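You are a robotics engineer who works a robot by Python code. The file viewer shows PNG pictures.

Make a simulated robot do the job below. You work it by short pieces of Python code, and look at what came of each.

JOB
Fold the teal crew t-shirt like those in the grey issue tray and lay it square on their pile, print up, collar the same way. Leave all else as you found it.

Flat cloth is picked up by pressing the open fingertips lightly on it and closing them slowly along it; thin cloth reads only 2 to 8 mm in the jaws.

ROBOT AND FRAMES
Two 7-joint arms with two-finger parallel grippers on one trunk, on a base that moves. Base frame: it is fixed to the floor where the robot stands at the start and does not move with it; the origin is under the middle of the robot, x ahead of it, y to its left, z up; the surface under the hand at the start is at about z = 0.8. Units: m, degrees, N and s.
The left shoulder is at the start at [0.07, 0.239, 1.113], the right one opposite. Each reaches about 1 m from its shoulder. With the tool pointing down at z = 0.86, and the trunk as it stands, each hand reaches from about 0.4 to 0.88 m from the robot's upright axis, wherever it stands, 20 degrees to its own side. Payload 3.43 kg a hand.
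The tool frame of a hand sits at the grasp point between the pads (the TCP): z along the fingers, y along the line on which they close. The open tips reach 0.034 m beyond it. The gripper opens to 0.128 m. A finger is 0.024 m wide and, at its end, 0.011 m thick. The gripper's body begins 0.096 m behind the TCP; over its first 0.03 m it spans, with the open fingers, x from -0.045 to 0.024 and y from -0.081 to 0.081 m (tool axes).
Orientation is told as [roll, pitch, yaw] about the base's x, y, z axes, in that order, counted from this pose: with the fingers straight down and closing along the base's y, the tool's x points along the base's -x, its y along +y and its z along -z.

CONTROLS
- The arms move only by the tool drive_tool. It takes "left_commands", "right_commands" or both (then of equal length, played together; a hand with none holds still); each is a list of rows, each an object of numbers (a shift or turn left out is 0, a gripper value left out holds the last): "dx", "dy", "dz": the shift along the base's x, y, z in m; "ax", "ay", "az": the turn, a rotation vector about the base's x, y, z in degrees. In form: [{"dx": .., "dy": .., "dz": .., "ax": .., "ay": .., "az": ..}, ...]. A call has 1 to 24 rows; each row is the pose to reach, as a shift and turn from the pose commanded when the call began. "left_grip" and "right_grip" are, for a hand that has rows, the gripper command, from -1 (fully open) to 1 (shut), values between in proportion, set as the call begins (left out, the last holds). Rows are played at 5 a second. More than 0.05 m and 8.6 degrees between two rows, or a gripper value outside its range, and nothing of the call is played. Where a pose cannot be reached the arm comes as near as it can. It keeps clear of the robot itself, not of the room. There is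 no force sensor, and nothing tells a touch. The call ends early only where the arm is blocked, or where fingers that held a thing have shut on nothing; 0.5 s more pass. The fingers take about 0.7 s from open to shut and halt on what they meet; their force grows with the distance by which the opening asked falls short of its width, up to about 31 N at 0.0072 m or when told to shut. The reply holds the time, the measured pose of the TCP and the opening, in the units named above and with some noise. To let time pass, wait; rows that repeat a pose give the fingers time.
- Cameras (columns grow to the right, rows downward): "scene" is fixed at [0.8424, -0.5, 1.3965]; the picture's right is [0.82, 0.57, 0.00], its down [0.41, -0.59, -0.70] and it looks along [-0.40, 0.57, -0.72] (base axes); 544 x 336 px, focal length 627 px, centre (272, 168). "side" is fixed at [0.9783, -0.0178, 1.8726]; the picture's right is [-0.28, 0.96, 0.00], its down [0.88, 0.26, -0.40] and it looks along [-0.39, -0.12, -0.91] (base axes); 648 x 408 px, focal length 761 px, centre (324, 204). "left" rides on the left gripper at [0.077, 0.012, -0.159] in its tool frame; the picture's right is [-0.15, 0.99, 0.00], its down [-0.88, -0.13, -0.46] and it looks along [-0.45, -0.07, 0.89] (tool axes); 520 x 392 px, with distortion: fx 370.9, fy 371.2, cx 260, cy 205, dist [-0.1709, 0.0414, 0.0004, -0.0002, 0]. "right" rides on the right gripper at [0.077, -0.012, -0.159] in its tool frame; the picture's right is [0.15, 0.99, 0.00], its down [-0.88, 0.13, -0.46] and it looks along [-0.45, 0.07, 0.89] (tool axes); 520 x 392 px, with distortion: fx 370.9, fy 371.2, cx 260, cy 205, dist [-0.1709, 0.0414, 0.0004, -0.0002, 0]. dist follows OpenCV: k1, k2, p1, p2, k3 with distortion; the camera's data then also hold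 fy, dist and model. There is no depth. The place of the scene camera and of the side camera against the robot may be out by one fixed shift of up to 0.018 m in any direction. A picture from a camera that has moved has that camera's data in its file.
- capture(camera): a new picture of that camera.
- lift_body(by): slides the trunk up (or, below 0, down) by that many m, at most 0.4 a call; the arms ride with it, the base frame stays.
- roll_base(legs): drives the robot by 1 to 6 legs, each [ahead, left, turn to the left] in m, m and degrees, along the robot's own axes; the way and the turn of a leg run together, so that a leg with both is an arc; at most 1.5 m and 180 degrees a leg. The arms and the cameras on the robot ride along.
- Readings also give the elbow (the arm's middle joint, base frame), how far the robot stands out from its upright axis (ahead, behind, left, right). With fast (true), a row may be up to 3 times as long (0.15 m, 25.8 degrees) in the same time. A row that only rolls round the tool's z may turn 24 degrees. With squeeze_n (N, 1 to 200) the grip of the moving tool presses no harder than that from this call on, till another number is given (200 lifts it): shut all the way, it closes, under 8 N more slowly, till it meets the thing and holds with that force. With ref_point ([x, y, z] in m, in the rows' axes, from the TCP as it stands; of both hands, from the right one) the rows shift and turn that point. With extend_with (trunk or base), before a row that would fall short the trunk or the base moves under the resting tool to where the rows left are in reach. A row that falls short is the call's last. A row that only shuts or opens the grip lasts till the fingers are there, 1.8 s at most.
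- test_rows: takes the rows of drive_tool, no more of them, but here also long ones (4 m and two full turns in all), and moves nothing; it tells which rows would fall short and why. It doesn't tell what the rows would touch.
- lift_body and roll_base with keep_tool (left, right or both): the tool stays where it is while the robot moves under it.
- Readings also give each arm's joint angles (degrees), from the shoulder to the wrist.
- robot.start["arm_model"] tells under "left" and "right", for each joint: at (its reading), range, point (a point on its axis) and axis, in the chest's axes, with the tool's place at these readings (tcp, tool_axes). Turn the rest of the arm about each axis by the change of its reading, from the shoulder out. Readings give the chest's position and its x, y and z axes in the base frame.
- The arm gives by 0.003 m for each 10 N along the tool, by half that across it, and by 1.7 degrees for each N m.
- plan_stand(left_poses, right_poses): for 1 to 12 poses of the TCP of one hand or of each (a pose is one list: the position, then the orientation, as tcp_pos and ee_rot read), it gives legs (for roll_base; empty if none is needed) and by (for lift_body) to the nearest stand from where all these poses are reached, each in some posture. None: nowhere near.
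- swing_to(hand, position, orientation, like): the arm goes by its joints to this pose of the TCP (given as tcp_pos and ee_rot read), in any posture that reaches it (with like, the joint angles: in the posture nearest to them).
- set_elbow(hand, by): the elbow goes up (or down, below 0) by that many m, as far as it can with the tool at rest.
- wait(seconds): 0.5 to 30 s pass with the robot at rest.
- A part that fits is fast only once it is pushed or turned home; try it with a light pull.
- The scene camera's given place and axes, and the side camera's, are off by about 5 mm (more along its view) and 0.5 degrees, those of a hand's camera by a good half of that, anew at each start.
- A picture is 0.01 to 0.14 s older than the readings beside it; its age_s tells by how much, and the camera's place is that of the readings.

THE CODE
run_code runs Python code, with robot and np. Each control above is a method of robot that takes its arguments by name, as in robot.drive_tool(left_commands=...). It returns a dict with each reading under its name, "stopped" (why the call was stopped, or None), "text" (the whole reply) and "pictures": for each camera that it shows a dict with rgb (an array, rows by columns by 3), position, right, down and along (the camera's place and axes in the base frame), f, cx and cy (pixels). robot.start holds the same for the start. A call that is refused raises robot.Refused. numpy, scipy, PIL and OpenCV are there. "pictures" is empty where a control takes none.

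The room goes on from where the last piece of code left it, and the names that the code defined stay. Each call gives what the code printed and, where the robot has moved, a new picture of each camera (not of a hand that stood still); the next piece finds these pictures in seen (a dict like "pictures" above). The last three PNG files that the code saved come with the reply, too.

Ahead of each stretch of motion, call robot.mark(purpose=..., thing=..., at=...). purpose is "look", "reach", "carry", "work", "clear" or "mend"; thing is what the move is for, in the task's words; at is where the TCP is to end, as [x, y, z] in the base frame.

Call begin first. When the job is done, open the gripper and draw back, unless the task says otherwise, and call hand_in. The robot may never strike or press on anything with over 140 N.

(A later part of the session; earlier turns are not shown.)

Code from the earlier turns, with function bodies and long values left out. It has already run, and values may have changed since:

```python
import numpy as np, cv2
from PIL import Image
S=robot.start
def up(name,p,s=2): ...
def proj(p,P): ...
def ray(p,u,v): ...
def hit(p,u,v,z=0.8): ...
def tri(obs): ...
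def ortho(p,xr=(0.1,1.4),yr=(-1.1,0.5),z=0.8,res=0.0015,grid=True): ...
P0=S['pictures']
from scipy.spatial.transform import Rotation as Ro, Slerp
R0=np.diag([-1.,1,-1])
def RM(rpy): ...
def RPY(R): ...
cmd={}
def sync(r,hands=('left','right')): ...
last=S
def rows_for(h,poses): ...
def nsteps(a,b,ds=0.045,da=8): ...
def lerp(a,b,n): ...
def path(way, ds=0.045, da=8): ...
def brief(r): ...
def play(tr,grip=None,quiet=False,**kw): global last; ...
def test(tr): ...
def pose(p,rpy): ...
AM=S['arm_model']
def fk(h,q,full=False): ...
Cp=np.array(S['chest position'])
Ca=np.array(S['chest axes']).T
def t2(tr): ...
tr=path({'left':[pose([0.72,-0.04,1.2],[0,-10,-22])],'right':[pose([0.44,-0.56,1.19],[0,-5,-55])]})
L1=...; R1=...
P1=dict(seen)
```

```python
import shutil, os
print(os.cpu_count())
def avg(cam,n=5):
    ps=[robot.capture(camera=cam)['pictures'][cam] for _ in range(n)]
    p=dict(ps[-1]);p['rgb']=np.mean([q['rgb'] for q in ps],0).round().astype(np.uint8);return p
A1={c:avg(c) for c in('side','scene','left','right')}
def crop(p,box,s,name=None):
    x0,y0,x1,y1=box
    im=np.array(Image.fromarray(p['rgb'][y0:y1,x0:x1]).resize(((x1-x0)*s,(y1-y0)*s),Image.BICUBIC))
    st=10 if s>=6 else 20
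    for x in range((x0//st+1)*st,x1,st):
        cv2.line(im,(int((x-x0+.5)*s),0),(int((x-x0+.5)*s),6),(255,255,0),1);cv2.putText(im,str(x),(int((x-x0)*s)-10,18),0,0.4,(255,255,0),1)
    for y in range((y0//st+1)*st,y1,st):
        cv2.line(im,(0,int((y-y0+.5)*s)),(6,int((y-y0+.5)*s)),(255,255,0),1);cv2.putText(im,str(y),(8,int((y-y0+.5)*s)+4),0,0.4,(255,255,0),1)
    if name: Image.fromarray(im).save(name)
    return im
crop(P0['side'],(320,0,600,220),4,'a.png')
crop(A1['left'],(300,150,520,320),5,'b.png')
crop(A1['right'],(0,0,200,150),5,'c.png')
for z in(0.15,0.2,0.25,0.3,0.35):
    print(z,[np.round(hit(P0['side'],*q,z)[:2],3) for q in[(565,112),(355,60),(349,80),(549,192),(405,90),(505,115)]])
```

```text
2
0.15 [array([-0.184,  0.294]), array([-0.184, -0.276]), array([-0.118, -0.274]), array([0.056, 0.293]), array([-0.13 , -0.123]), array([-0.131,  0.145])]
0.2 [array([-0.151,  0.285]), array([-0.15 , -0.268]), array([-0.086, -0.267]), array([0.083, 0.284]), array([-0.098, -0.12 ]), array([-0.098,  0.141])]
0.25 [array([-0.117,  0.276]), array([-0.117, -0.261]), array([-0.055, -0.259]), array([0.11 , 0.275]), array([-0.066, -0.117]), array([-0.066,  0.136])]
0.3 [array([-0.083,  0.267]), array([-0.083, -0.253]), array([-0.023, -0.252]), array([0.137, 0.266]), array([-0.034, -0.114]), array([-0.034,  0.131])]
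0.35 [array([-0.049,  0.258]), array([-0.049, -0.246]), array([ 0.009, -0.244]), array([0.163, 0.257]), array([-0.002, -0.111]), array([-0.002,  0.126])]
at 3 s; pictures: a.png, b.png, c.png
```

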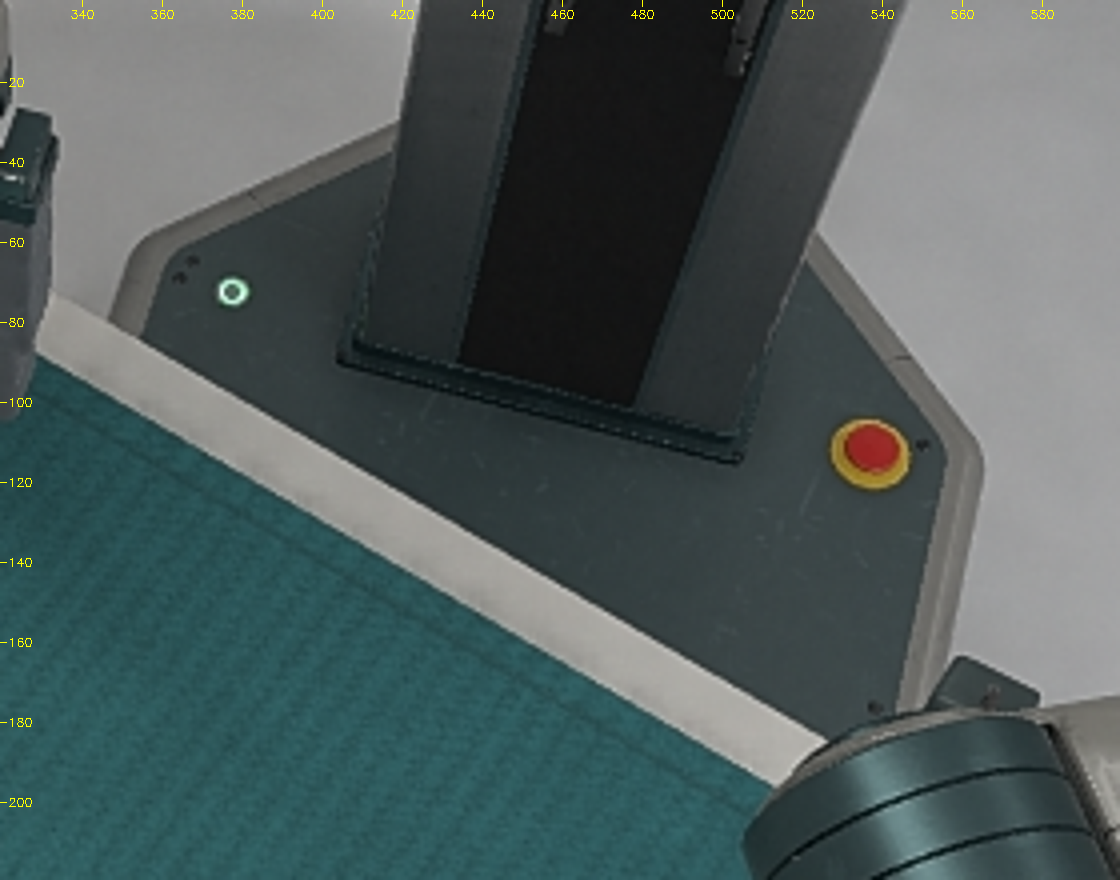

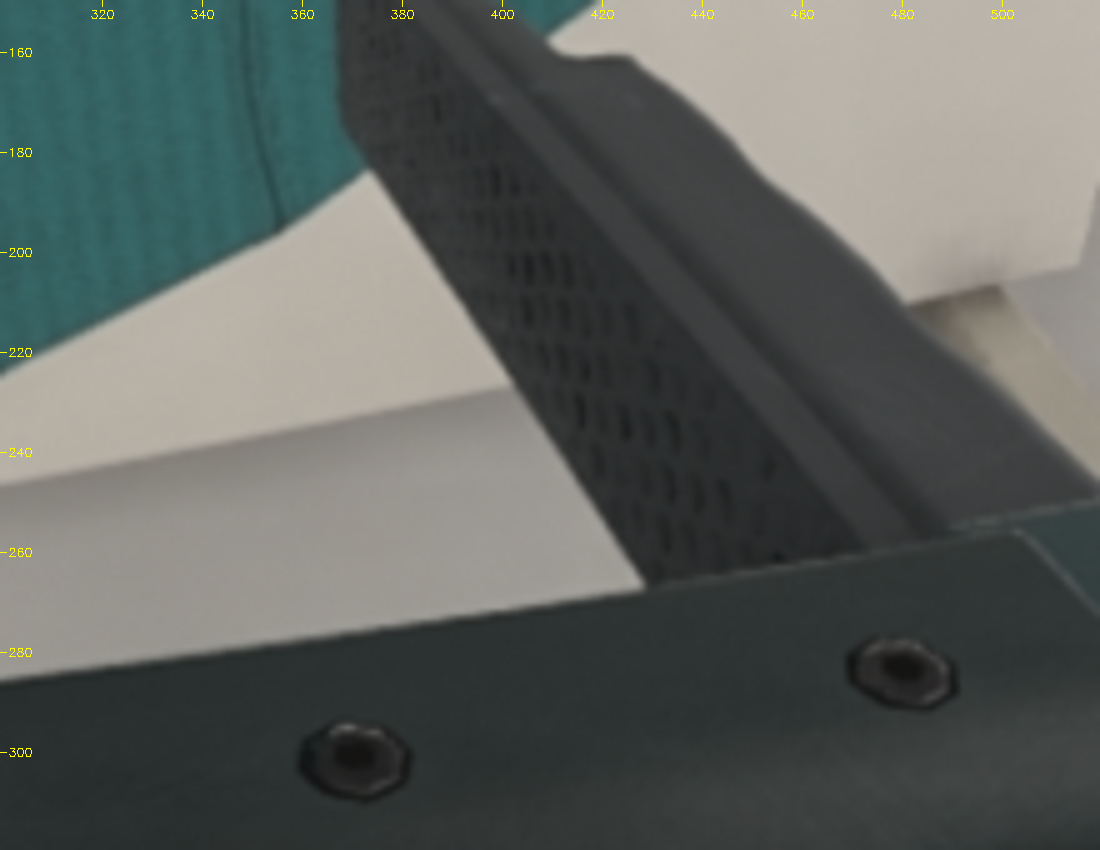

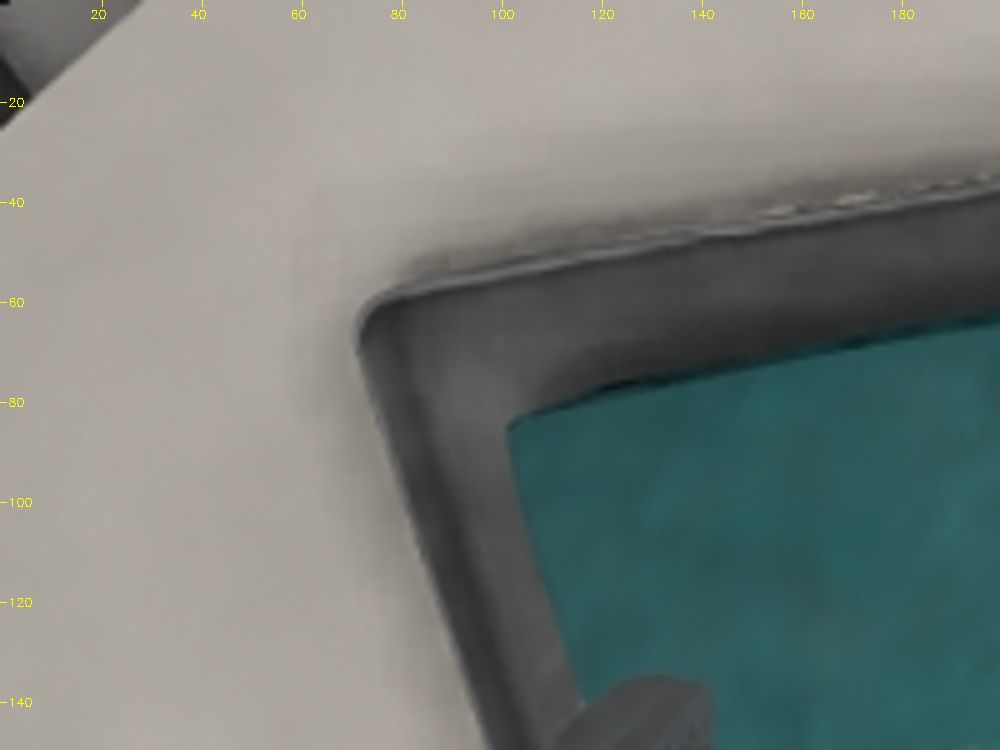

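```python
from scipy.optimize import least_squares
from scipy import ndimage as ndi
def teal(rgb):
    f=rgb.astype(float);return (f[...,1]-f[...,0])/(f[...,1]+f[...,0]+1)
def edges(p):
    f=p['rgb'].astype(float);m=teal(p['rgb'])>0.17
    m=ndi.binary_opening(m,iterations=2)
    bright=f[...,0]>125
    cs,_=cv2.findContours(m.astype(np.uint8),cv2.RETR_EXTERNAL,cv2.CHAIN_APPROX_NONE)
    g=ndi.gaussian_filter(m.astype(float),2);gy,gx=np.gradient(g);out=[]
    H,W=m.shape;Y=f.mean(-1)
    for c in cs:
        if len(c)<80: continue
        for x,y in c[::3,0]:
            if x<7 or y<7 or x>W-8 or y>H-8: continue
            n=-np.array([gx[y,x],gy[y,x]]);n/=np.linalg.norm(n)+1e-9
            ts=np.arange(-5,5.01,0.25);pr=ndi.map_coordinates(Y,[y+ts*n[1],x+ts*n[0]],order=1)
            if pr[-4:].mean()<130 or pr[:4].mean()>110: continue
            mid=(pr[-6:].mean()+pr[:6].mean())/2;i=np.argmax(pr>mid)
            if i==0: continue
            t=ts[i-1]+0.25*(mid-pr[i-1])/(pr[i]-pr[i-1]);out.append([x+t*n[0],y+t*n[1]])
    return np.array(out)
views=[('side',A1['side']),('side',P0['side']),('scene',A1['scene']),('left',A1['left']),('left',P0['left']),('right',A1['right']),('right',P0['right'])]
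def camrays(p,uv):
    if 'dist' in p:
        K=np.array([[p['f'],0,p['cx']],[0,p['fy'],p['cy']],[0,0,1]])
        q=cv2.undistortPointsIter(uv[:,None].astype(float),K,np.array(p['dist'],float),None,None,(3,100,1e-9))[:,0]
    else: q=(uv-[p['cx'],p['cy']])/p['f']
    return np.c_[q,np.ones(len(q))]
E=[(c,p,camrays(p,edges(p))) for c,p in views]
cams=['side','scene','left','right']
def corr(p,e):
    B=np.stack([p['right'],p['down'],p['along']],1);q=dict(p)
    q['position']=p['position']+B@e[:3];B2=B@Ro.from_rotvec(e[3:]).as_matrix()
    q['right'],q['down'],q['along']=B2.T;return q
def onplane(p,d,z):
    D=d@np.stack([p['right'],p['down'],p['along']]);return (p['position']+D*((z-p['position'][2])/D[:,2])[:,None])[:,:2]
def outline(x):
    o=x[0:2];a=x[2];U=np.array([np.cos(a),np.sin(a)]);V=np.array([-U[1],U[0]])
    k=np.r_[0,x[4:15]].reshape(-1,2)
    pts=np.r_[k[::-1]*[1,-1],k];return o+pts[:,:1]*U+pts[:,1:]*V
def segd(Pp,poly):
    a=poly[:-1];b=poly[1:];ab=b-a
    t=np.clip(((Pp[:,None]-a)*ab).sum(-1)/(ab*ab).sum(-1),0,1)
    d=Pp[:,None]-(a+t[...,None]*ab);n=np.linalg.norm(d,axis=-1);i=n.argmin(1);j=np.arange(len(Pp))
    return n[j,i]*np.sign(d[j,i,0]*ab[i,1]-d[j,i,1]*ab[i,0])
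x0=np.r_[0.379,-0.022,np.radians(-18.5),0.802, 0.248, 0.425,0.244, 0.405,0.29, 0.545,0.375, 0.655,0.212, 0.695,0.085, np.zeros(24)]
keep=[np.abs(segd(onplane(p,d,0.802),outline(x0)))<0.018 for c,p,d in E]
sig=np.r_[[.012]*3,[.009]*3,[.012]*3,[.009]*3,[.002]*3,[.004]*3,[.002]*3,[.004]*3]
def res(x):
    r=[]
    for (c,p,d),k in zip(E,keep):
        i=cams.index(c);r.append(segd(onplane(corr(p,x[15+6*i:21+6*i]),d[k],x[3]),outline(x))/0.003)
    return np.r_[np.concatenate(r),x[15:]/sig]
sol=least_squares(res,x0,loss='soft_l1',x_scale=0.01);X=sol.x
print(np.round(X[:4],4),np.degrees(X[2]));print(np.round(np.r_[0,X[4:15]].reshape(-1,2),4));print(np.round(X[15:].reshape(4,6),4))
print('rms mm',np.median(np.abs(res(X)[:-24]))*3, 'sd z',np.sqrt(np.linalg.inv(sol.jac.T@sol.jac)[3,3]))
CE={c:X[15+6*i:21+6*i] for i,c in enumerate(cams)}
for z in (0,0.3,0.7): print(z,hit(A1['right'],2,14,z),hit(A1['right'],7,19,z))
```

```text
[ 0.3904 -0.0238 -0.3135  0.7999] -17.962799391856862
[[ 0.      0.2482]
 [ 0.4157  0.2484]
 [ 0.395   0.2964]
 [ 0.5348  0.3836]
 [ 0.6403  0.2166]
 [ 0.7284 -0.0134]]
[[-0.0059  0.0102  0.0077  0.0035 -0.0014 -0.0034]
 [ 0.0058  0.0092 -0.0021  0.0026  0.0054 -0.0063]
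 [-0.0002 -0.0002 -0.0013 -0.0017  0.0048  0.0045]
 [ 0.0013 -0.0005  0.0006  0.0011  0.0003  0.0012]]
rms mm 0.13206886828389597 sd z 0.003217448786368184
0 [-2.91990403e-01 -1.16659874e+00  2.22044605e-16] [-0.26781557 -1.16986569  0.        ]
0.3 [-0.14221613 -1.01579414  0.3       ] [-0.12344631 -1.01833066  0.3       ]
0.7 [ 0.0574829  -0.81472132  0.7       ] [ 0.06904604 -0.81628395  0.7       ]
at 3 s; pictures: none, as the robot has not moved
```

```python
TH=np.degrees(X[2]);U=np.array([np.cos(X[2]),np.sin(X[2]),0]);V=np.array([-U[1],U[0],0]);Z=np.array([0,0,1.])
def W(u,v,z): return u*U+v*V+z*Z
def T(P): P=np.array(P,float);return np.array([P@U,P@V,P[2]])
def C(c,p): return corr(p,CE[c])
def orth(p,ur,vr,z=0.8,res=0.001,ang=None,org=np.zeros(3),step=0.05):
    a=np.radians(TH if ang is None else ang);Uu=np.array([np.cos(a),np.sin(a),0]);Vv=np.array([-Uu[1],Uu[0],0])
    us=np.arange(ur[1],ur[0],-res);vs=np.arange(vr[1],vr[0],-res);A,B=np.meshgrid(us,vs,indexing='ij')
    Pp=A.reshape(-1,1)*Uu+B.reshape(-1,1)*Vv+z*Z+org*[1,1,0]
    uv=proj(p,Pp).reshape(A.shape+(2,)).astype(np.float32)
    im=cv2.remap(p['rgb'],uv[...,0],uv[...,1],cv2.INTER_CUBIC).copy()
    for x in np.arange(np.ceil(ur[0]/step)*step,ur[1],step):
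        r=int(round((ur[1]-x)/res));cv2.putText(im,'%.2f'%x,(2,r+4),0,0.4,(255,60,60),1)
        for y in np.arange(np.ceil(vr[0]/step)*step,vr[1],step):
            cv2.drawMarker(im,(int(round((vr[1]-y)/res)),r),(255,200,0),0,5,1)
    for y in np.arange(np.ceil(vr[0]/step)*step,vr[1],step):
        cv2.putText(im,'%.2f'%y,(int(round((vr[1]-y)/res))-16,12),0,0.4,(255,60,60),1)
    return im
def save(n,im): Image.fromarray(im).save(n)
print('hem centre',T([X[0],X[1],0.8]))
save('a.png',orth(C('left',A1['left']),(0.65,1.2),(-0.4,0.65)))
print('pile corner',tri([(C('side',A1['side']),109.5,95),(C('right',A1['right']),300.5,60)]))
print('tray corner',tri([(C('side',A1['side']),149,111),(C('right',A1['right']),331.5,24)]))
save('b.png',orth(C('right',A1['right']),(-0.26,0.26),(-0.24,0.24),z=0.845,res=0.0006,ang=-39.6,org=np.array([0.507,-0.732,0])))
save('c.png',orth(C('side',A1['side']),(-0.26,0.26),(-0.24,0.24),z=0.845,res=0.0006,ang=-39.6,org=np.array([0.507,-0.732,0])))
```

```text
hem centre [0.37871313 0.09776972 0.8       ]
pile corner (array([ 0.47164101, -0.52403638,  0.85038921]), [array([ 0.4, -0.1]), array([-0.1,  0.4])])
tray corner (array([ 0.47069076, -0.46399015,  0.82954584]), [array([-0.1,  0. ]), array([ 0. , -0.2])])
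at 3 s; pictures: a.png, b.png, c.png
```

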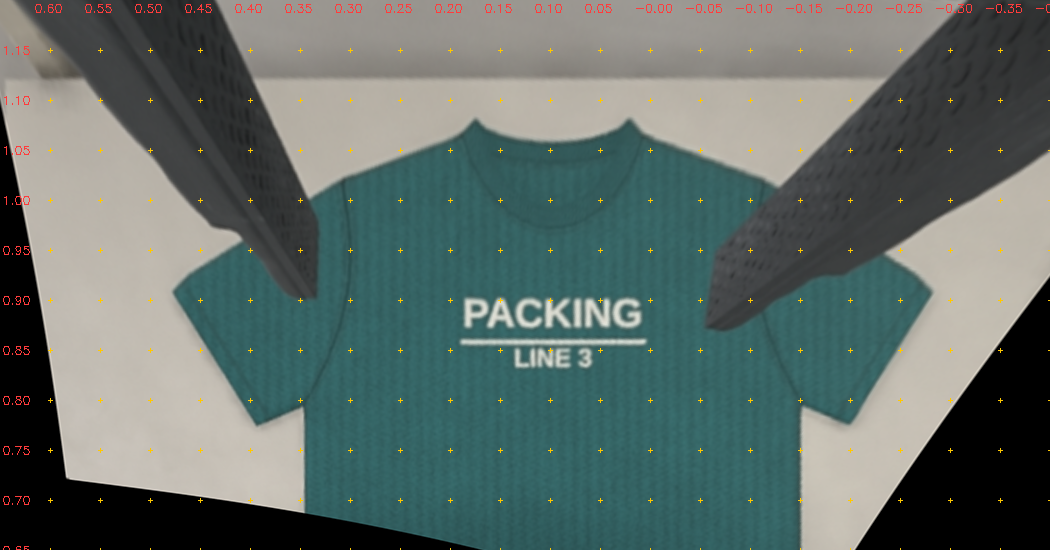

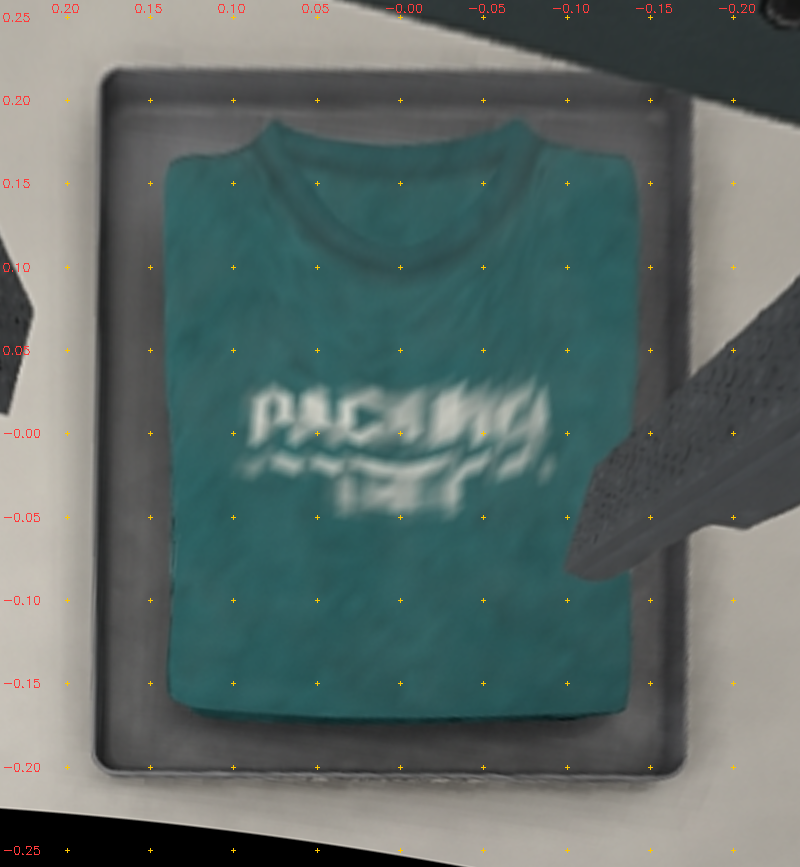

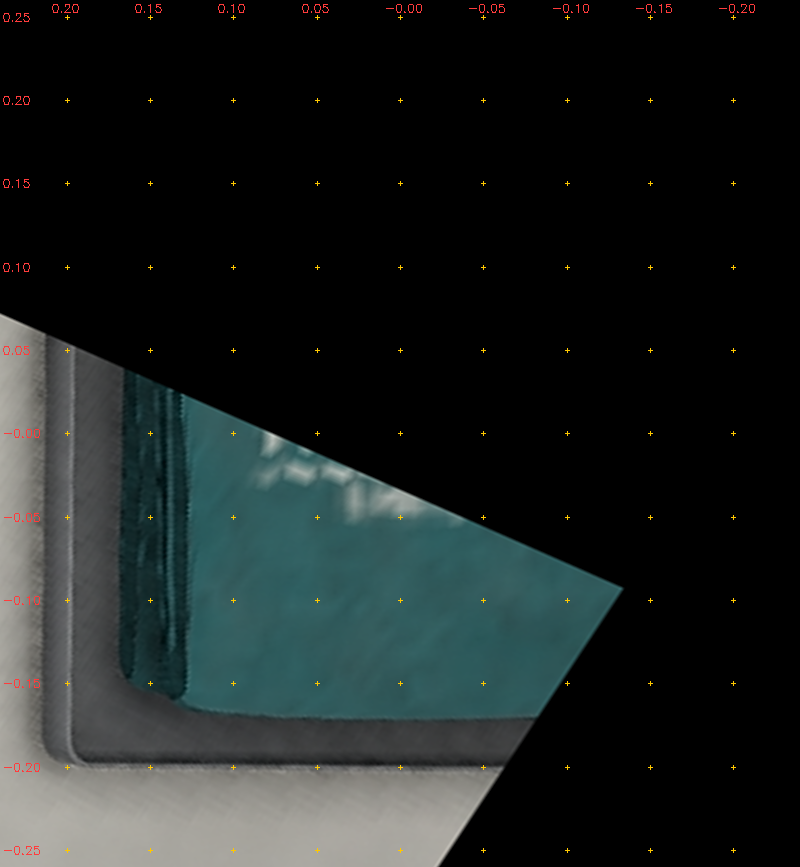

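```python
TIP=0.034
def Rt(yaw,lean=0,tilt=0):
    # yaw in table axes; lean about closing axis (+ = fingers point to tool-forward); tilt about tool-forward axis
    return (Ro.from_euler('z',TH+yaw,degrees=True)*Ro.from_euler('x',tilt,degrees=True)*Ro.from_euler('y',-lean,degrees=True)).as_matrix()@R0
def tp(u,v,z,yaw=0,lean=0,tilt=0):
    R=Rt(yaw,lean,tilt);return (W(u,v,z)-TIP*R[:,2],R)
def p6(ps): return [*map(float,ps[0]),*map(float,RPY(ps[1]))]
def ik(h,ps,base,q0,dz=0,it=60):
    Rb=Ro.from_euler('z',base[2],degrees=True).as_matrix();c=np.array([base[0],base[1],1.1124+dz])+Rb@[0.004,-0.002,0]
    Pt=Rb.T@(ps[0]-c)-[0.003,0,0];Tt=Rb.T@ps[1];q=np.array(q0,float);rg=np.array(AM[h]['range'])
    for k in range(it):
        P,Tm,ax,pt=fk(h,q,True);e=np.r_[Pt-P,0.3*Ro.from_matrix(Tt@Tm.T).as_rotvec()]
        J=np.r_[np.cross(ax,P-pt).T,0.3*ax.T]
        Ji=J.T@np.linalg.inv(J@J.T+2e-4*np.eye(6))
        s=(q-rg.mean(1))/(np.ptp(rg,axis=1)/2);g=-0.15*s**7
        dq=Ji@e+(np.eye(7)-Ji@J)@g*(k<it-8)
        dq*=min(1,0.2/np.abs(dq).max());q=np.clip(q+np.degrees(dq),rg[:,0]+1,rg[:,1]-1)
    return q,np.linalg.norm(e),c+Rb@pt[3]
for lean in(0,15,25,35):
    print(lean,robot.plan_stand(left_poses=[p6(tp(0.397,-0.04,0.8))],right_poses=[p6(tp(1.025,-0.04,0.8,0,lean))])['text'][:300])
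for du,dv,hd in[(0.12,0,0),(0.12,0.05,0),(0.15,0.05,0),(0.15,0.1,0),(0.18,0.1,0),(0.12,0.1,10),(0.15,0.1,-8)]:
    b=W(du,dv,0);base=(b[0],b[1],hd)
    o=[(l,round(ik('right',tp(1.025,-0.04,0.8,0,l),base,S['right_joint angles'])[1],3)) for l in(0,10,20,30)]
    ql=ik('left',tp(0.397,-0.04,0.8),base,S['left_joint angles'])
    print(du,dv,hd,o,np.round(ql[0]),round(ql[1],3),np.round(ql[2],2))
```

```text
0 legs: [[0.15, -0.225, 0.0], [0.0, 0.0, 30.0]]
by: 0.0
15 legs: [[0.15, -0.225, 0.0], [0.0, 0.0, 30.0]]
by: 0.0
25 legs: [[0.075, -0.15, 0.0], [0.0, 0.0, 30.0]]
by: 0.0
35 legs: [[0.075, -0.075, 0.0], [0.0, 0.0, 15.0]]
by: 0.0
0.12 0 0 [(0, np.float64(0.012)), (10, np.float64(0.0)), (20, np.float64(0.0)), (30, np.float64(0.0))] [ 92. -12. -99. 127.  86. -81. 122.] 0.0 [0.6  0.08 1.12]
0.12 0.05 0 [(0, np.float64(0.004)), (10, np.float64(0.0)), (20, np.float64(0.0)), (30, np.float64(0.0))] [ 90. -19. -98. 121.  86. -83. 121.] 0.0 [0.59 0.08 1.11]
0.15 0.05 0 [(0, np.float64(0.0)), (10, np.float64(0.0)), (20, np.float64(0.0)), (30, np.float64(0.0))] [ 89. -21. -97. 124.  86. -84. 127.] 0.0 [0.62 0.06 1.11]
0.15 0.1 0 [(0, np.float64(0.0)), (10, np.float64(0.0)), (20, np.float64(0.0)), (30, np.float64(0.0))] [ 85. -22. -96. 117.  85. -89. 125.] 0.041 [0.63 0.1  1.08]
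0.18 0.1 0 [(0, np.float64(0.0)), (10, np.float64(0.0)), (20, np.float64(0.0)), (30, np.float64(0.0))] [ 83. -22. -95. 120.  84. -91. 130.] 0.059 [0.65 0.09 1.07]
0.12 0.1 10 [(0, np.float64(0.0)), (10, np.float64(0.0)), (20, np.float64(0.0)), (30, np.float64(0.0))] [ 82. -22. -94. 110.  84. -92. 113.] 0.094 [0.58 0.18 1.06]
0.15 0.1 -8 [(0, np.float64(0.0)), (10, np.float64(0.0)), (20, np.float64(0.0)), (30, np.float64(0.0))] [ 89. -21. -97. 120.  86. -84. 131.] 0.0 [0.63 0.04 1.1 ]
at 3 s; pictures: scene, side
```

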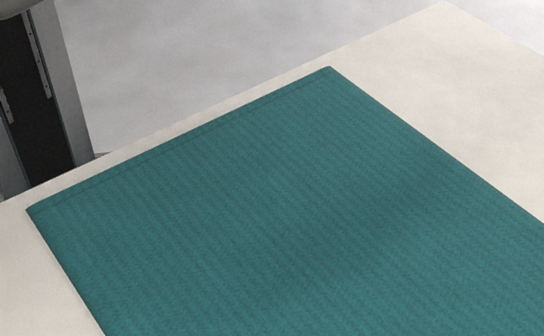

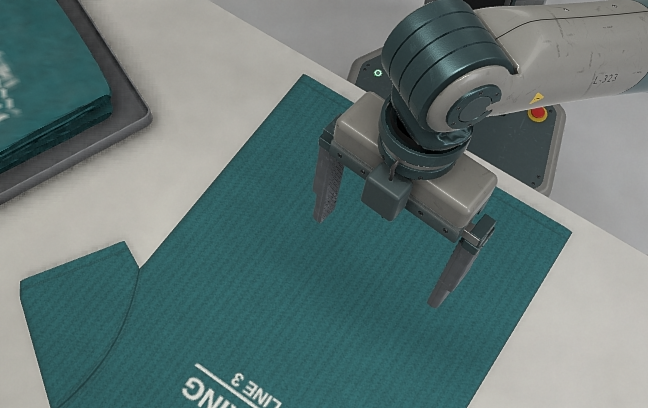

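```python
def tobase(ps,base):
    # pose as it would look if the base stood at 'base' instead of where it is
    b0=last['robot x, y, heading'];Rb=Ro.from_euler('z',b0[2]-base[2],degrees=True).as_matrix()
    dz=base[3] if len(base)>3 else 0
    return (Rb@(ps[0]-[base[0],base[1],dz])+[b0[0],b0[1],0],Rb@ps[1])
def line(cu,cv,z,ang,Ln,tilt=0,leanR=0,leanL=0):
    d=np.array([np.cos(np.radians(ang)),np.sin(np.radians(ang))])*Ln/2
    return tp(cu-d[0],cv-d[1],z,ang,leanL,tilt),tp(cu+d[0],cv+d[1],z,ang,leanR,tilt)
def op1(ang=-60,cen=(0.69,0.11),lean=15,leanL=0,Ln=0.628):
    n=np.array([-np.sin(np.radians(ang)),np.cos(np.radians(ang))]);c=np.array(cen)
    w=[line(0.711,-0.04,0.88,0,Ln,0,lean,leanL),line(0.711,-0.04,0.80,0,Ln,0,lean,leanL),line(0.711,-0.03,0.90,0,Ln,5,lean,leanL),
       line(0.69,0.0,1.08,ang*0.35,Ln,20,lean*0.7,leanL*0.5),line(0.64,0.03,1.24,ang*0.75,Ln,38,lean*0.3),
       line(*(c-0.13*n),1.32,ang,Ln,48),line(*(c+0.135*n),1.07,ang,Ln,35),line(*(c-0.135*n),0.815,ang,Ln,35)]
    return w
def dry(w,base):
    tr={'left':[tobase(a,base) for a,b in w],'right':[tobase(b,base) for a,b in w]}
    return t2(tr)['text']
for du,dv,hd,lean in[(0.12,0,0,15),(0.12,-0.05,10,15),(0.14,-0.08,15,15),(0.10,-0.05,15,25),(0.15,-0.12,20,15),(0.08,-0.03,10,30)]:
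    b=W(du,dv,0);print((du,dv,hd,lean),dry(op1(lean=lean),(b[0],b[1],hd))[:700],'\n')
```

```text
(0.12, 0, 0, 15) left hand would fall short: row 8 (row 8: joint 4 at its end (1 is at the shoulder); short by 0.204 m and 0.0 degrees; the last pose is in reach with the trunk moved by 0.2 m; with extend_with the robot looks for a place from which the rows are in reach) 

(0.12, -0.05, 10, 15) left hand would fall short: row 8 (row 8: joint 4 at its end (1 is at the shoulder); short by 0.135 m and 0.0 degrees; the last pose is in reach with the trunk moved by 0.15 m; with extend_with the robot looks for a place from which the rows are in reach) 

(0.14, -0.08, 15, 15) left hand would fall short: row 8 (row 8: joint 4 at its end (1 is at the shoulder); short by 0.117 m and 0.0 degrees; the last pose is in reach with the trunk moved by 0.15 m; with extend_with the robot looks for a place from which the rows are in reach)
right hand would fall short: row 8 (row 8: joint 4 at its end (1 is at the shoulder); short by 0.066 m and 0.0 degrees; the last pose is in reach with the trunk moved by 0.1 m; with extend_with the robot looks for a place from which the rows are in reach) 

(0.1, -0.05, 15, 25) left hand would fall short: row 8 (row 8: joint 4 at its end (1 is at the shoulder); short by 0.077 m and 0.0 degrees; the last pose is in reach with the trunk moved by 0.15 m; with extend_with the robot looks for a place from which the rows are in reach) 

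(0.15, -0.12, 20, 15) left hand would fall short: row 8 (row 8: joint 4 at its end (1 is at the shoulder); short by 0.075 m and 0.0 degrees; the last pose is in reach with the trunk moved by 0.15 m; with extend_with the robot looks for a place from which the rows are in reach)
right hand would fall short: row 8 (row 8: joint 4 at its end (1 is at the shoulder); short by 0.11 m and 0.0 degrees; the last pose is in reach with the trunk moved by 0.15 m; with extend_with the robot looks for a place from which the rows are in reach) 

(0.08, -0.03, 10, 30) left hand would fall short: row 8 (row 8: joint 4 at its end (1 is at the shoulder); short by 0.086 m and 0.0 degrees; the last pose is in reach with the trunk moved by 0.15 m; with extend_with the robot looks for a place from which the rows are in reach)
at 3 s; pictures: scene, side
```

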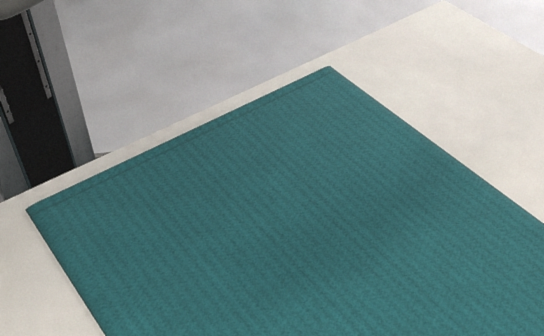

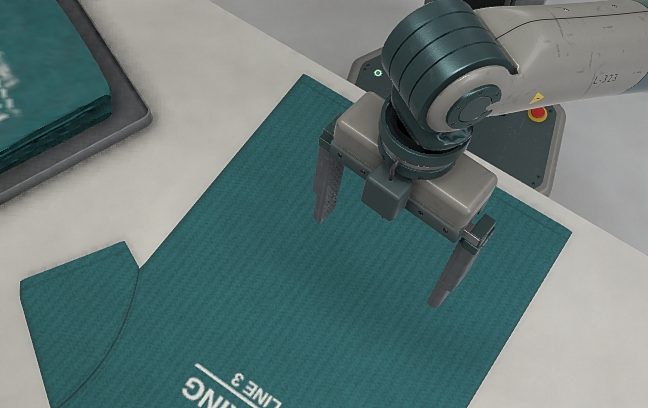

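```python
def dry2(w,base,k,dz):
    tr={'left':[tobase(a,(*base,dz if i>=k else 0)) for i,(a,b) in enumerate(w)],'right':[tobase(b,(*base,dz if i>=k else 0)) for i,(a,b) in enumerate(w)]}
    return t2(tr)['text']
for du,dv,hd,lean in[(0.12,-0.05,10,15),(0.12,-0.05,10,8),(0.12,-0.05,10,2),(0.11,-0.03,8,15),(0.11,-0.03,8,10),(0.13,-0.03,10,10),(0.12,0,0,12)]:
    b=W(du,dv,0);w=op1(lean=lean,ang=-62,cen=(0.70,0.11));w[2]=w[2];print((du,dv,hd,lean),dry2(w,(b[0],b[1],hd),3,0.17)[:500],'\n')
print(tri([(C('scene',A1['scene']),95,157),(C('side',P0['side']),510,108)]))
for x in(0.0,0.1,0.15):
    p=C('scene',A1['scene']);d=ray(p,15,18);print(p['position']+d*(x-p['position'][0])/d[0])
```

```text
(0.12, -0.05, 10, 15) left hand would fall short: row 5, 6, 7 (row 5: joint 4 at its end (1 is at the shoulder); short by 0.114 m and 17.0 degrees; another posture of the arm reaches the last pose; with extend_with the robot looks for a place from which the rows are in reach) 

(0.12, -0.05, 10, 8) left hand would fall short: row 5, 6, 7 (row 5: joint 4 at its end (1 is at the shoulder); short by 0.114 m and 17.0 degrees; another posture of the arm reaches the last pose; with extend_with the robot looks for a place from which the rows are in reach) 

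(0.12, -0.05, 10, 2) left hand would fall short: row 5, 6, 7 (row 5: joint 4 at its end (1 is at the shoulder); short by 0.114 m and 17.0 degrees; another posture of the arm reaches the last pose; with extend_with the robot looks for a place from which the rows are in reach) 

(0.11, -0.03, 8, 15) left hand would fall short: row 5, 6, 7 (row 5: joint 4 at its end (1 is at the shoulder); short by 0.073 m and 11.0 degrees; another posture of the arm reaches the last pose; with extend_with the robot looks for a place from which the rows are in reach) 

(0.11, -0.03, 8, 10) left hand would fall short: row 5, 6, 7 (row 5: joint 4 at its end (1 is at the shoulder); short by 0.073 m and 11.0 degrees; another posture of the arm reaches the last pose; with extend_with the robot looks for a place from which the rows are in reach) 

(0.13, -0.03, 10, 10) left hand would fall short: row 2, 3, 5, 6, 7 (row 2: the arm would meet the robot's body; short by 0.066 m and 0.0 degrees; another posture of the arm reaches the last pose; with extend_with the robot looks for a place from which the rows are in reach)
right hand would fall short: row 8 (row 8: joint 5 at its end (1 is at the shoulder); short by 0.032 m and 0.0 degrees; another posture of the arm reaches the last pose; with extend_with the robot looks for a place from which the rows are in reac 

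(0.12, 0, 0, 12) left hand would fall short: row 5, 6, 7, 8 (row 5: joint 4 at its end (1 is at the shoulder); short by 0.143 m and 21.0 degrees; the last pose is in reach with the trunk moved by 0.05 m; with extend_with the robot looks for a place from which the rows are in reach) 

(array([-0.03003827,  0.11330448,  0.37438316]), [array([10.8,  5.4]), array([ -1.2, -11.7])])
[ 0.         -0.00847727  0.8263373 ]
[ 0.1        -0.06657286  0.89269651]
[ 0.15       -0.09562065  0.92587612]
at 3 s; pictures: scene, side
```

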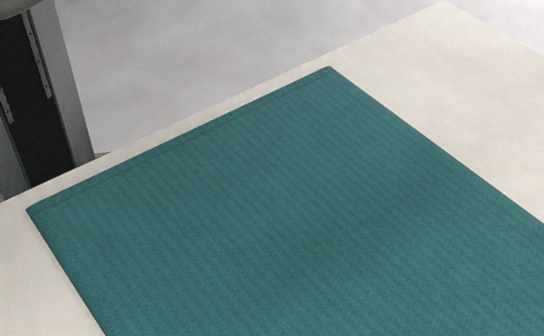

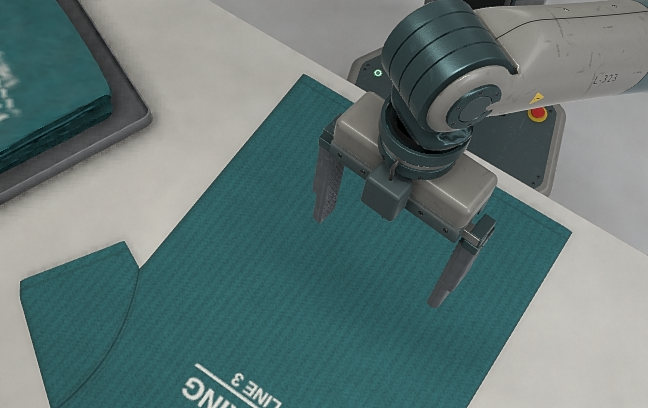

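```python
def op1(ang=-62,cen=(0.72,0.11),lean=15,Ln=0.628,te=30,th=35):
    n=np.array([-np.sin(np.radians(ang)),np.cos(np.radians(ang))]);c=np.array(cen);s=c-0.12*n
    w=[line(0.711,-0.04,0.88,0,Ln,0,lean),line(0.711,-0.04,0.80,0,Ln,0,lean),line(0.711,-0.03,0.90,-3,Ln,0,lean),
       line(0.70,-0.01,1.08,ang*0.35,Ln,th*0.3,lean*0.8),line(0.66,0.02,1.24,ang*0.75,Ln,th*0.7,lean*0.4),
       line(*s,1.33,ang,Ln,th),line(*(c+0.135*n),1.07,ang,Ln,te),line(*(c-0.135*n),0.815,ang,Ln,te),line(*(c-0.18*n),0.90,ang,Ln,te-10)]
    return w
for du,dv,hd,lean in[(0.08,-0.05,10,15),(0.08,-0.05,10,10),(0.07,-0.03,10,18),(0.08,-0.04,8,15),(0.09,-0.04,5,15)]:
    b=W(du,dv,0)
    for dz in(0,0.1):
        print((du,dv,hd,lean),dz,dry2(op1(lean=lean),(b[0],b[1],hd),3,dz)[:330])
```

```text
(0.08, -0.05, 10, 15) 0 every row is in reach
(0.08, -0.05, 10, 15) 0.1 every row is in reach
(0.08, -0.05, 10, 10) 0 every row is in reach
(0.08, -0.05, 10, 10) 0.1 every row is in reach
(0.07, -0.03, 10, 18) 0 every row is in reach
(0.07, -0.03, 10, 18) 0.1 every row is in reach
(0.08, -0.04, 8, 15) 0 left hand would fall short: row 8, 9 (row 8: joint 4 at its end (1 is at the shoulder); short by 0.008 m and 0.0 degrees; the last pose is in reach with the trunk moved by -0.05 m; with extend_with the robot looks for a place from which the rows are in reach)
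(0.08, -0.04, 8, 15) 0.1 left hand would fall short: row 9 (row 9: joint 4 at its end (1 is at the shoulder); short by 0.025 m and 2.0 degrees; the last pose is in reach with the trunk moved by 0.05 m; with extend_with the robot looks for a place from which the rows are in reach)
(0.09, -0.04, 5, 15) 0 left hand would fall short: row 8, 9 (row 8: joint 4 at its end (1 is at the shoulder); short by 0.046 m and 0.0 degrees; the last pose is in reach with the trunk moved by -0.1 m; with extend_with the robot looks for a place from which the rows are in reach)
(0.09, -0.04, 5, 15) 0.1 left hand would fall short: row 9 (row 9: joint 4 at its end (1 is at the shoulder); short by 0.079 m and 8.0 degrees; the last pose is in reach with the trunk moved by 0.1 m; with extend_with the robot looks for a place from which the rows are in reach)
at 3 s; pictures: scene, side
```

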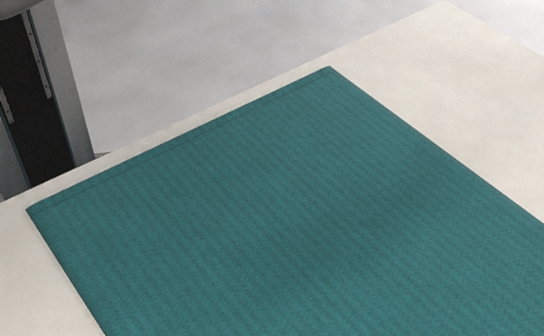

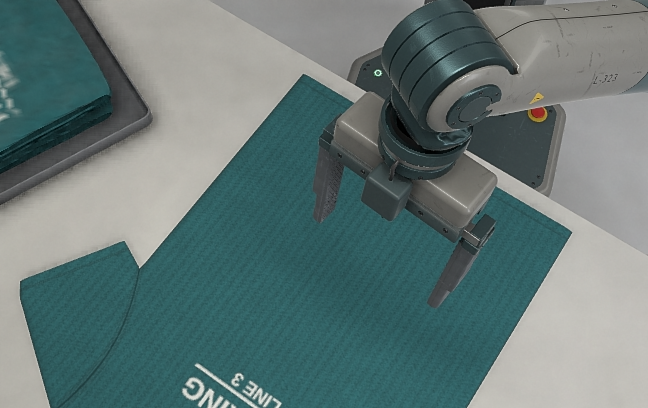

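```python
def G(w): return float(1-2*w/0.128)
VF=0.0978-0.138
gL=lambda z:tp(0.397,VF,z,0,0); gR=lambda z:tp(1.025,VF,z,0,13)
robot.mark(purpose='reach',thing='teal crew t-shirt, fold line at shoulder and hem',at=[float(a) for a in gR(0.80)[0]])
r=robot.roll_base(legs=[[0.049,-0.083,10]]);last=r;brief(r);sync(r)
tr=path({'left':[gL(0.93),gL(0.85)],'right':[gR(0.93),gR(0.85)]})
tx=t2(tr)['text'];print(len(tr['left']),tx[:400])
if tx.startswith('every') and not r['stopped']:
    r=play(tr,grip={'left':G(0.06),'right':G(0.06)})
```

```text
t 5.2 stopped None
  left [0.7705, 0.0068, 1.201] [0.0, -10.0, -12.1] w 0.1279 q [115.6, -1.6, -82.7, 44.1, 99.3, -103.3, 26.6] elb [0.469, 0.192, 1.301]
  right [0.5856, -0.5538, 1.1904] [-0.1, -5.0, -45.2] w 0.1279 q [161.6, 70.4, -129.3, 96.8, -70.9, 115.8, -102.8] elb [0.306, -0.679, 1.265]
  base [0.0547, -0.0761, 9.8] chest [0.0605, -0.0806, 1.1119]
14 every row is in reach
t 9.3 stopped None
  left [0.3658, -0.1594, 0.8844] [-0.1, 0.2, -18.0] w 0.06 q [99.0, -9.1, -94.1, 123.1, 94.3, -80.5, 103.6] elb [0.507, 0.142, 1.175]
  right [0.9553, -0.3518, 0.8834] [0.0, -13.0, -18.2] w 0.06 q [99.8, 29.9, -118.5, 44.4, -75.7, 69.9, -139.2] elb [0.576, -0.422, 1.163]
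  base [0.0547, -0.0762, 9.8] chest [0.0612, -0.0798, 1.1117]
at 9 s; pictures: scene, right, left, side
```

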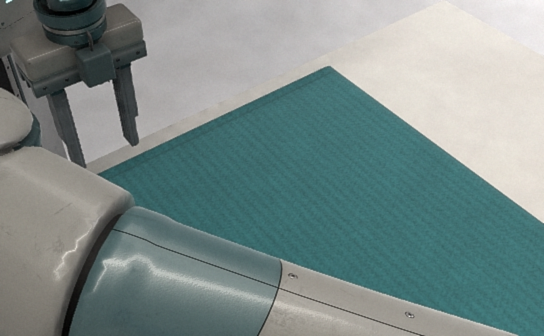

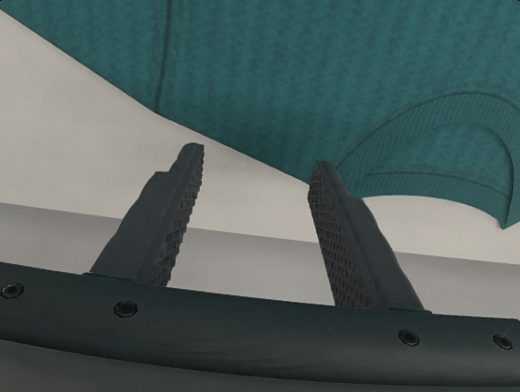

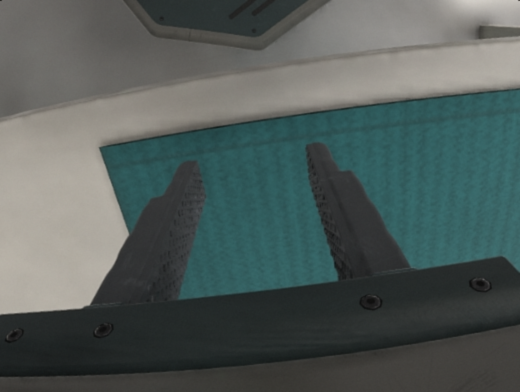

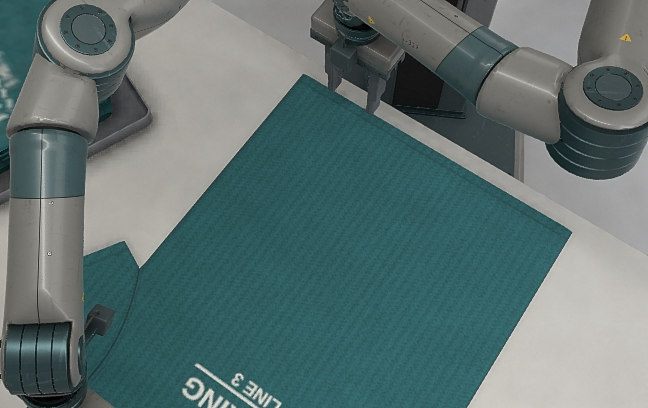

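```python
A2={c:avg(c,3) for c in('left','right')}
E+= [(c,A2[c],camrays(A2[c],edges(A2[c]))) for c in A2]
keep=[np.abs(segd(onplane(corr(p,CE[c]),d,0.80),outline(X)))<0.008 for c,p,d in E]
for i,(c,p,d) in enumerate(E):   # leave the collar out
    q=onplane(corr(p,CE[c]),d,0.80);keep[i]&=~((q@U[:2]>1.03)&(np.abs(q@V[:2]-0.098)<0.1))
sol=least_squares(res,X,loss='soft_l1',x_scale=0.01);X2=sol.x
print(np.round(X2[:4],4),np.degrees(X2[2]));print(np.round(np.r_[0,X2[4:15]].reshape(-1,2),4));print(np.round(X2[15:].reshape(4,6),4))
print('med mm',np.median(np.abs(res(X2)[:-24]))*3, 'sd z',np.sqrt(np.linalg.inv(sol.jac.T@sol.jac)[3,3]))
CE={c:X2[15+6*i:21+6*i] for i,c in enumerate(cams)}
save('a.png',orth(C('left',A2['left']),(0.3,0.5),(-0.2,0.15),res=0.0004,z=X2[3]))
save('b.png',orth(C('right',A2['right']),(0.92,1.14),(-0.2,0.2),res=0.0004,z=X2[3]))
```

```text
[ 0.39   -0.0233 -0.3114  0.7992] -17.841341999116306
[[ 0.      0.2488]
 [ 0.4165  0.2488]
 [ 0.3957  0.2969]
 [ 0.5358  0.3843]
 [ 0.6435  0.2135]
 [ 1.8992 -3.1817]]
[[-0.0046  0.0114  0.0061  0.0041 -0.0021 -0.0054]
 [ 0.0065  0.0093 -0.0025  0.0028  0.0048 -0.0078]
 [ 0.0011 -0.001  -0.0017 -0.0023  0.0055  0.0026]
 [ 0.0013 -0.0007  0.0004  0.0001  0.0014  0.0001]]
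med mm 0.1390065349300862 sd z 0.0033041350452795147
at 9 s; pictures: a.png, b.png
```

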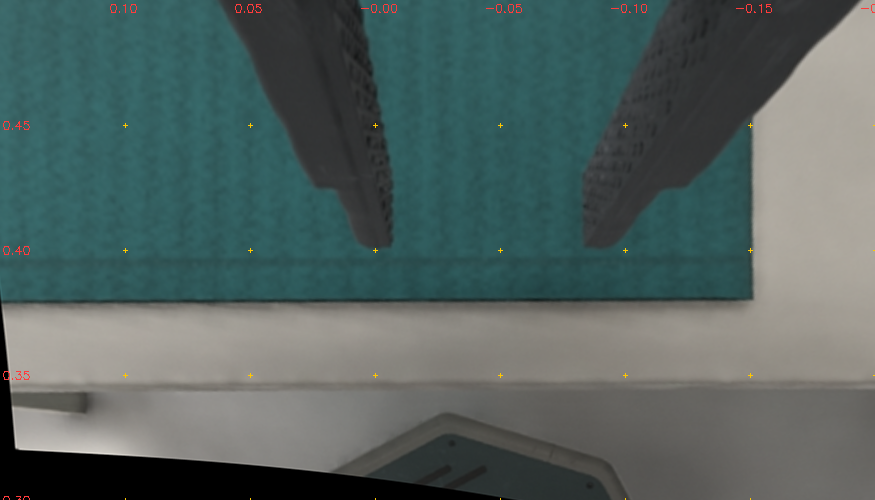

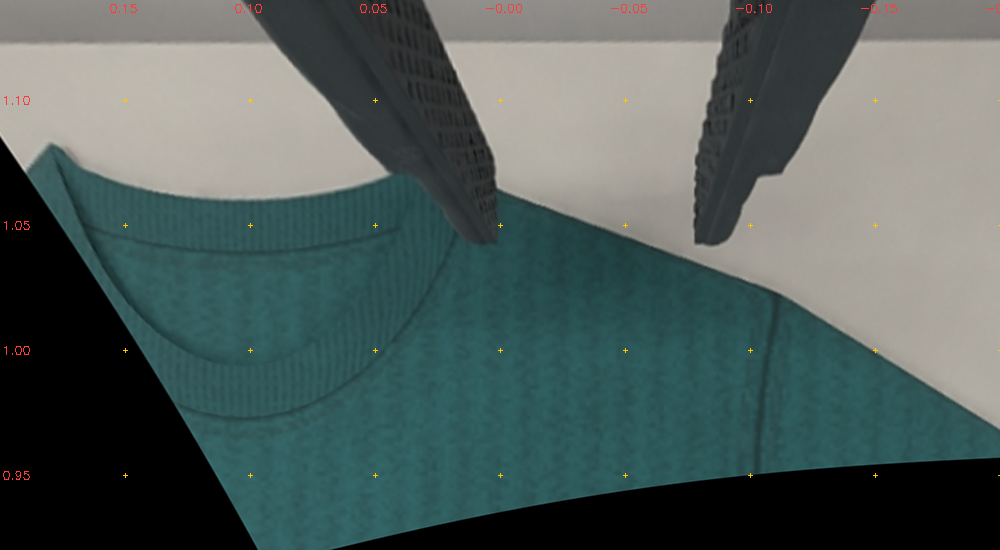

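```python
gL=lambda z:tp(0.399,VF,z,0,0); gR=lambda z:tp(1.023,VF,z,0,13)
def err(r):
    for h in('left','right'):
        R=RM(r[h+'_ee_rot']);tip=np.array(r[h+'_tcp_pos'])+TIP*R[:,2]
        print(h,'tip',np.round(T(tip),4),'err mm',np.round(1000*T(np.array(r[h+'_tcp_pos'])-cmd[h][0]),1),'rot',np.round(Ro.from_matrix(R@cmd[h][1].T).as_rotvec(degrees=True),1),'w',r[h+'_width'])
err(last)
r=play({'left':[gL(0.82),gL(0.804),gL(0.797)],'right':[gR(0.822),gR(0.806),gR(0.799)]},quiet=True);err(r)
```

```text
left tip [ 0.397  -0.0389  0.8504] err mm [0.1 1.4 0.4] rot [-0.   0.2 -0. ] w 0.06
right tip [ 1.0249 -0.0401  0.8503] err mm [-0.1  0.2  0.3] rot [ 0.   0.  -0.2] w 0.06
left tip [ 0.3987 -0.0393  0.8022] err mm [-0.4  0.9  5.2] rot [-0.1 -0.1 -0. ] w 0.06
right tip [ 1.0229 -0.0399  0.8047] err mm [-0.3  0.3  5.7] rot [-0.  -0.3 -0.2] w 0.06
at 10 s; pictures: scene, right, left, side
```

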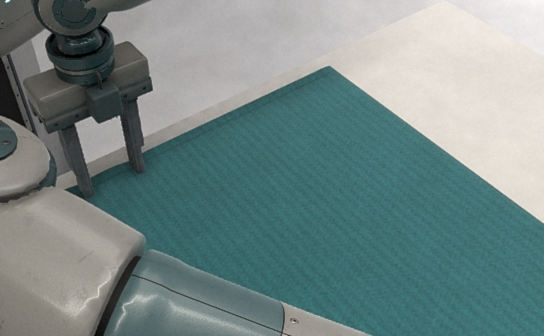

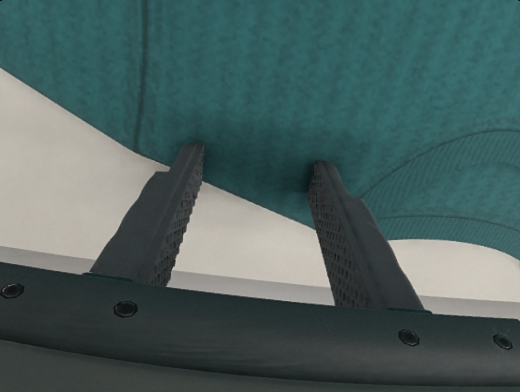

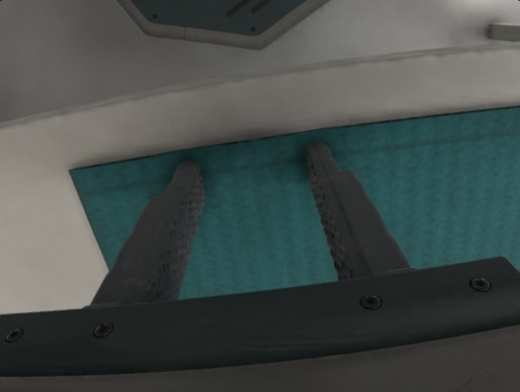

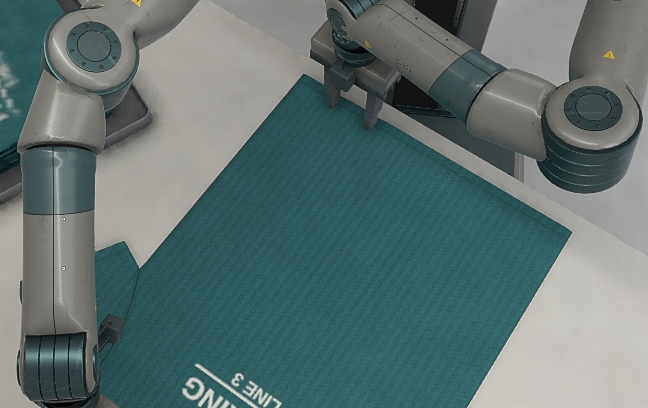

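```python
err(robot.capture(camera='left'))
robot.mark(purpose='work',thing='teal crew t-shirt, pinch the fold line',at=[float(a) for a in gR(0.801)[0]])
for w in(0.048,0.036,0.024,0.012,0.0):
    r=play({'left':[gL(0.799)],'right':[gR(0.8015)]},grip={'left':G(w),'right':G(w)},quiet=True);print(r['clock']);err(r)
    if r['stopped']:break
```

```text
Traceback (most recent call last):
  File "code18", line 2, in <module>
    err(robot.capture(camera='left'))
    ~~~^^^^^^^^^^^^^^^^^^^^^^^^^^^^^^
  File "code17", line 5, in err
    R=RM(r[h+'_ee_rot']);tip=np.array(r[h+'_tcp_pos'])+TIP*R[:,2]
         ~^^^^^^^^^^^^^
KeyError: 'left_ee_rot'
at 10 s; pictures: none, as the robot has not moved
```

```python
robot.mark(purpose='work',thing='teal crew t-shirt, pinch the fold line',at=[float(a) for a in gR(0.801)[0]])
for w in(0.048,0.036,0.024,0.012,0.0):
    r=play({'left':[gL(0.799)],'right':[gR(0.8015)]},grip={'left':G(w),'right':G(w)},quiet=True);print(r['clock']);err(r)
    if r['stopped']:break
```

```text
10.8
left tip [ 0.3988 -0.0393  0.8023] err mm [-0.2  0.9  3.3] rot [ 0.  0. -0.] w 0.0478
right tip [ 1.0228 -0.039   0.8047] err mm [-0.4  1.1  3.2] rot [ 0.1 -0.3 -0.3] w 0.0456
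11.6
left tip [ 0.3988 -0.0397  0.8023] err mm [-0.1  0.6  3.3] rot [-0.1  0.1 -0.1] w 0.0355
right tip [ 1.0229 -0.0391  0.8047] err mm [-0.2  1.   3.2] rot [ 0.1 -0.1  0.2] w 0.0358
12.4
left tip [ 0.3989 -0.0397  0.8023] err mm [-0.   0.5  3.3] rot [-0.1  0.1 -0.2] w 0.0238
right tip [ 1.0228 -0.0393  0.8048] err mm [-0.3  0.7  3.3] rot [ 0.2 -0.2  0.1] w 0.0233
13.2
left tip [ 0.399  -0.0396  0.8023] err mm [0.1 0.6 3.3] rot [-0.1  0.1 -0.2] w 0.0115
right tip [ 1.0228 -0.0392  0.8048] err mm [-0.3  0.7  3.3] rot [ 0.3 -0.2  0.3] w 0.011
14.2
left tip [ 0.399  -0.0397  0.8024] err mm [0.1 0.6 3.4] rot [-0.2  0.2  0.3] w 0.005
right tip [ 1.0228 -0.0394  0.8048] err mm [-0.3  0.8  3.3] rot [-0.2 -0.3  0.1] w 0.0041
at 14 s; pictures: scene, right, left, side
```

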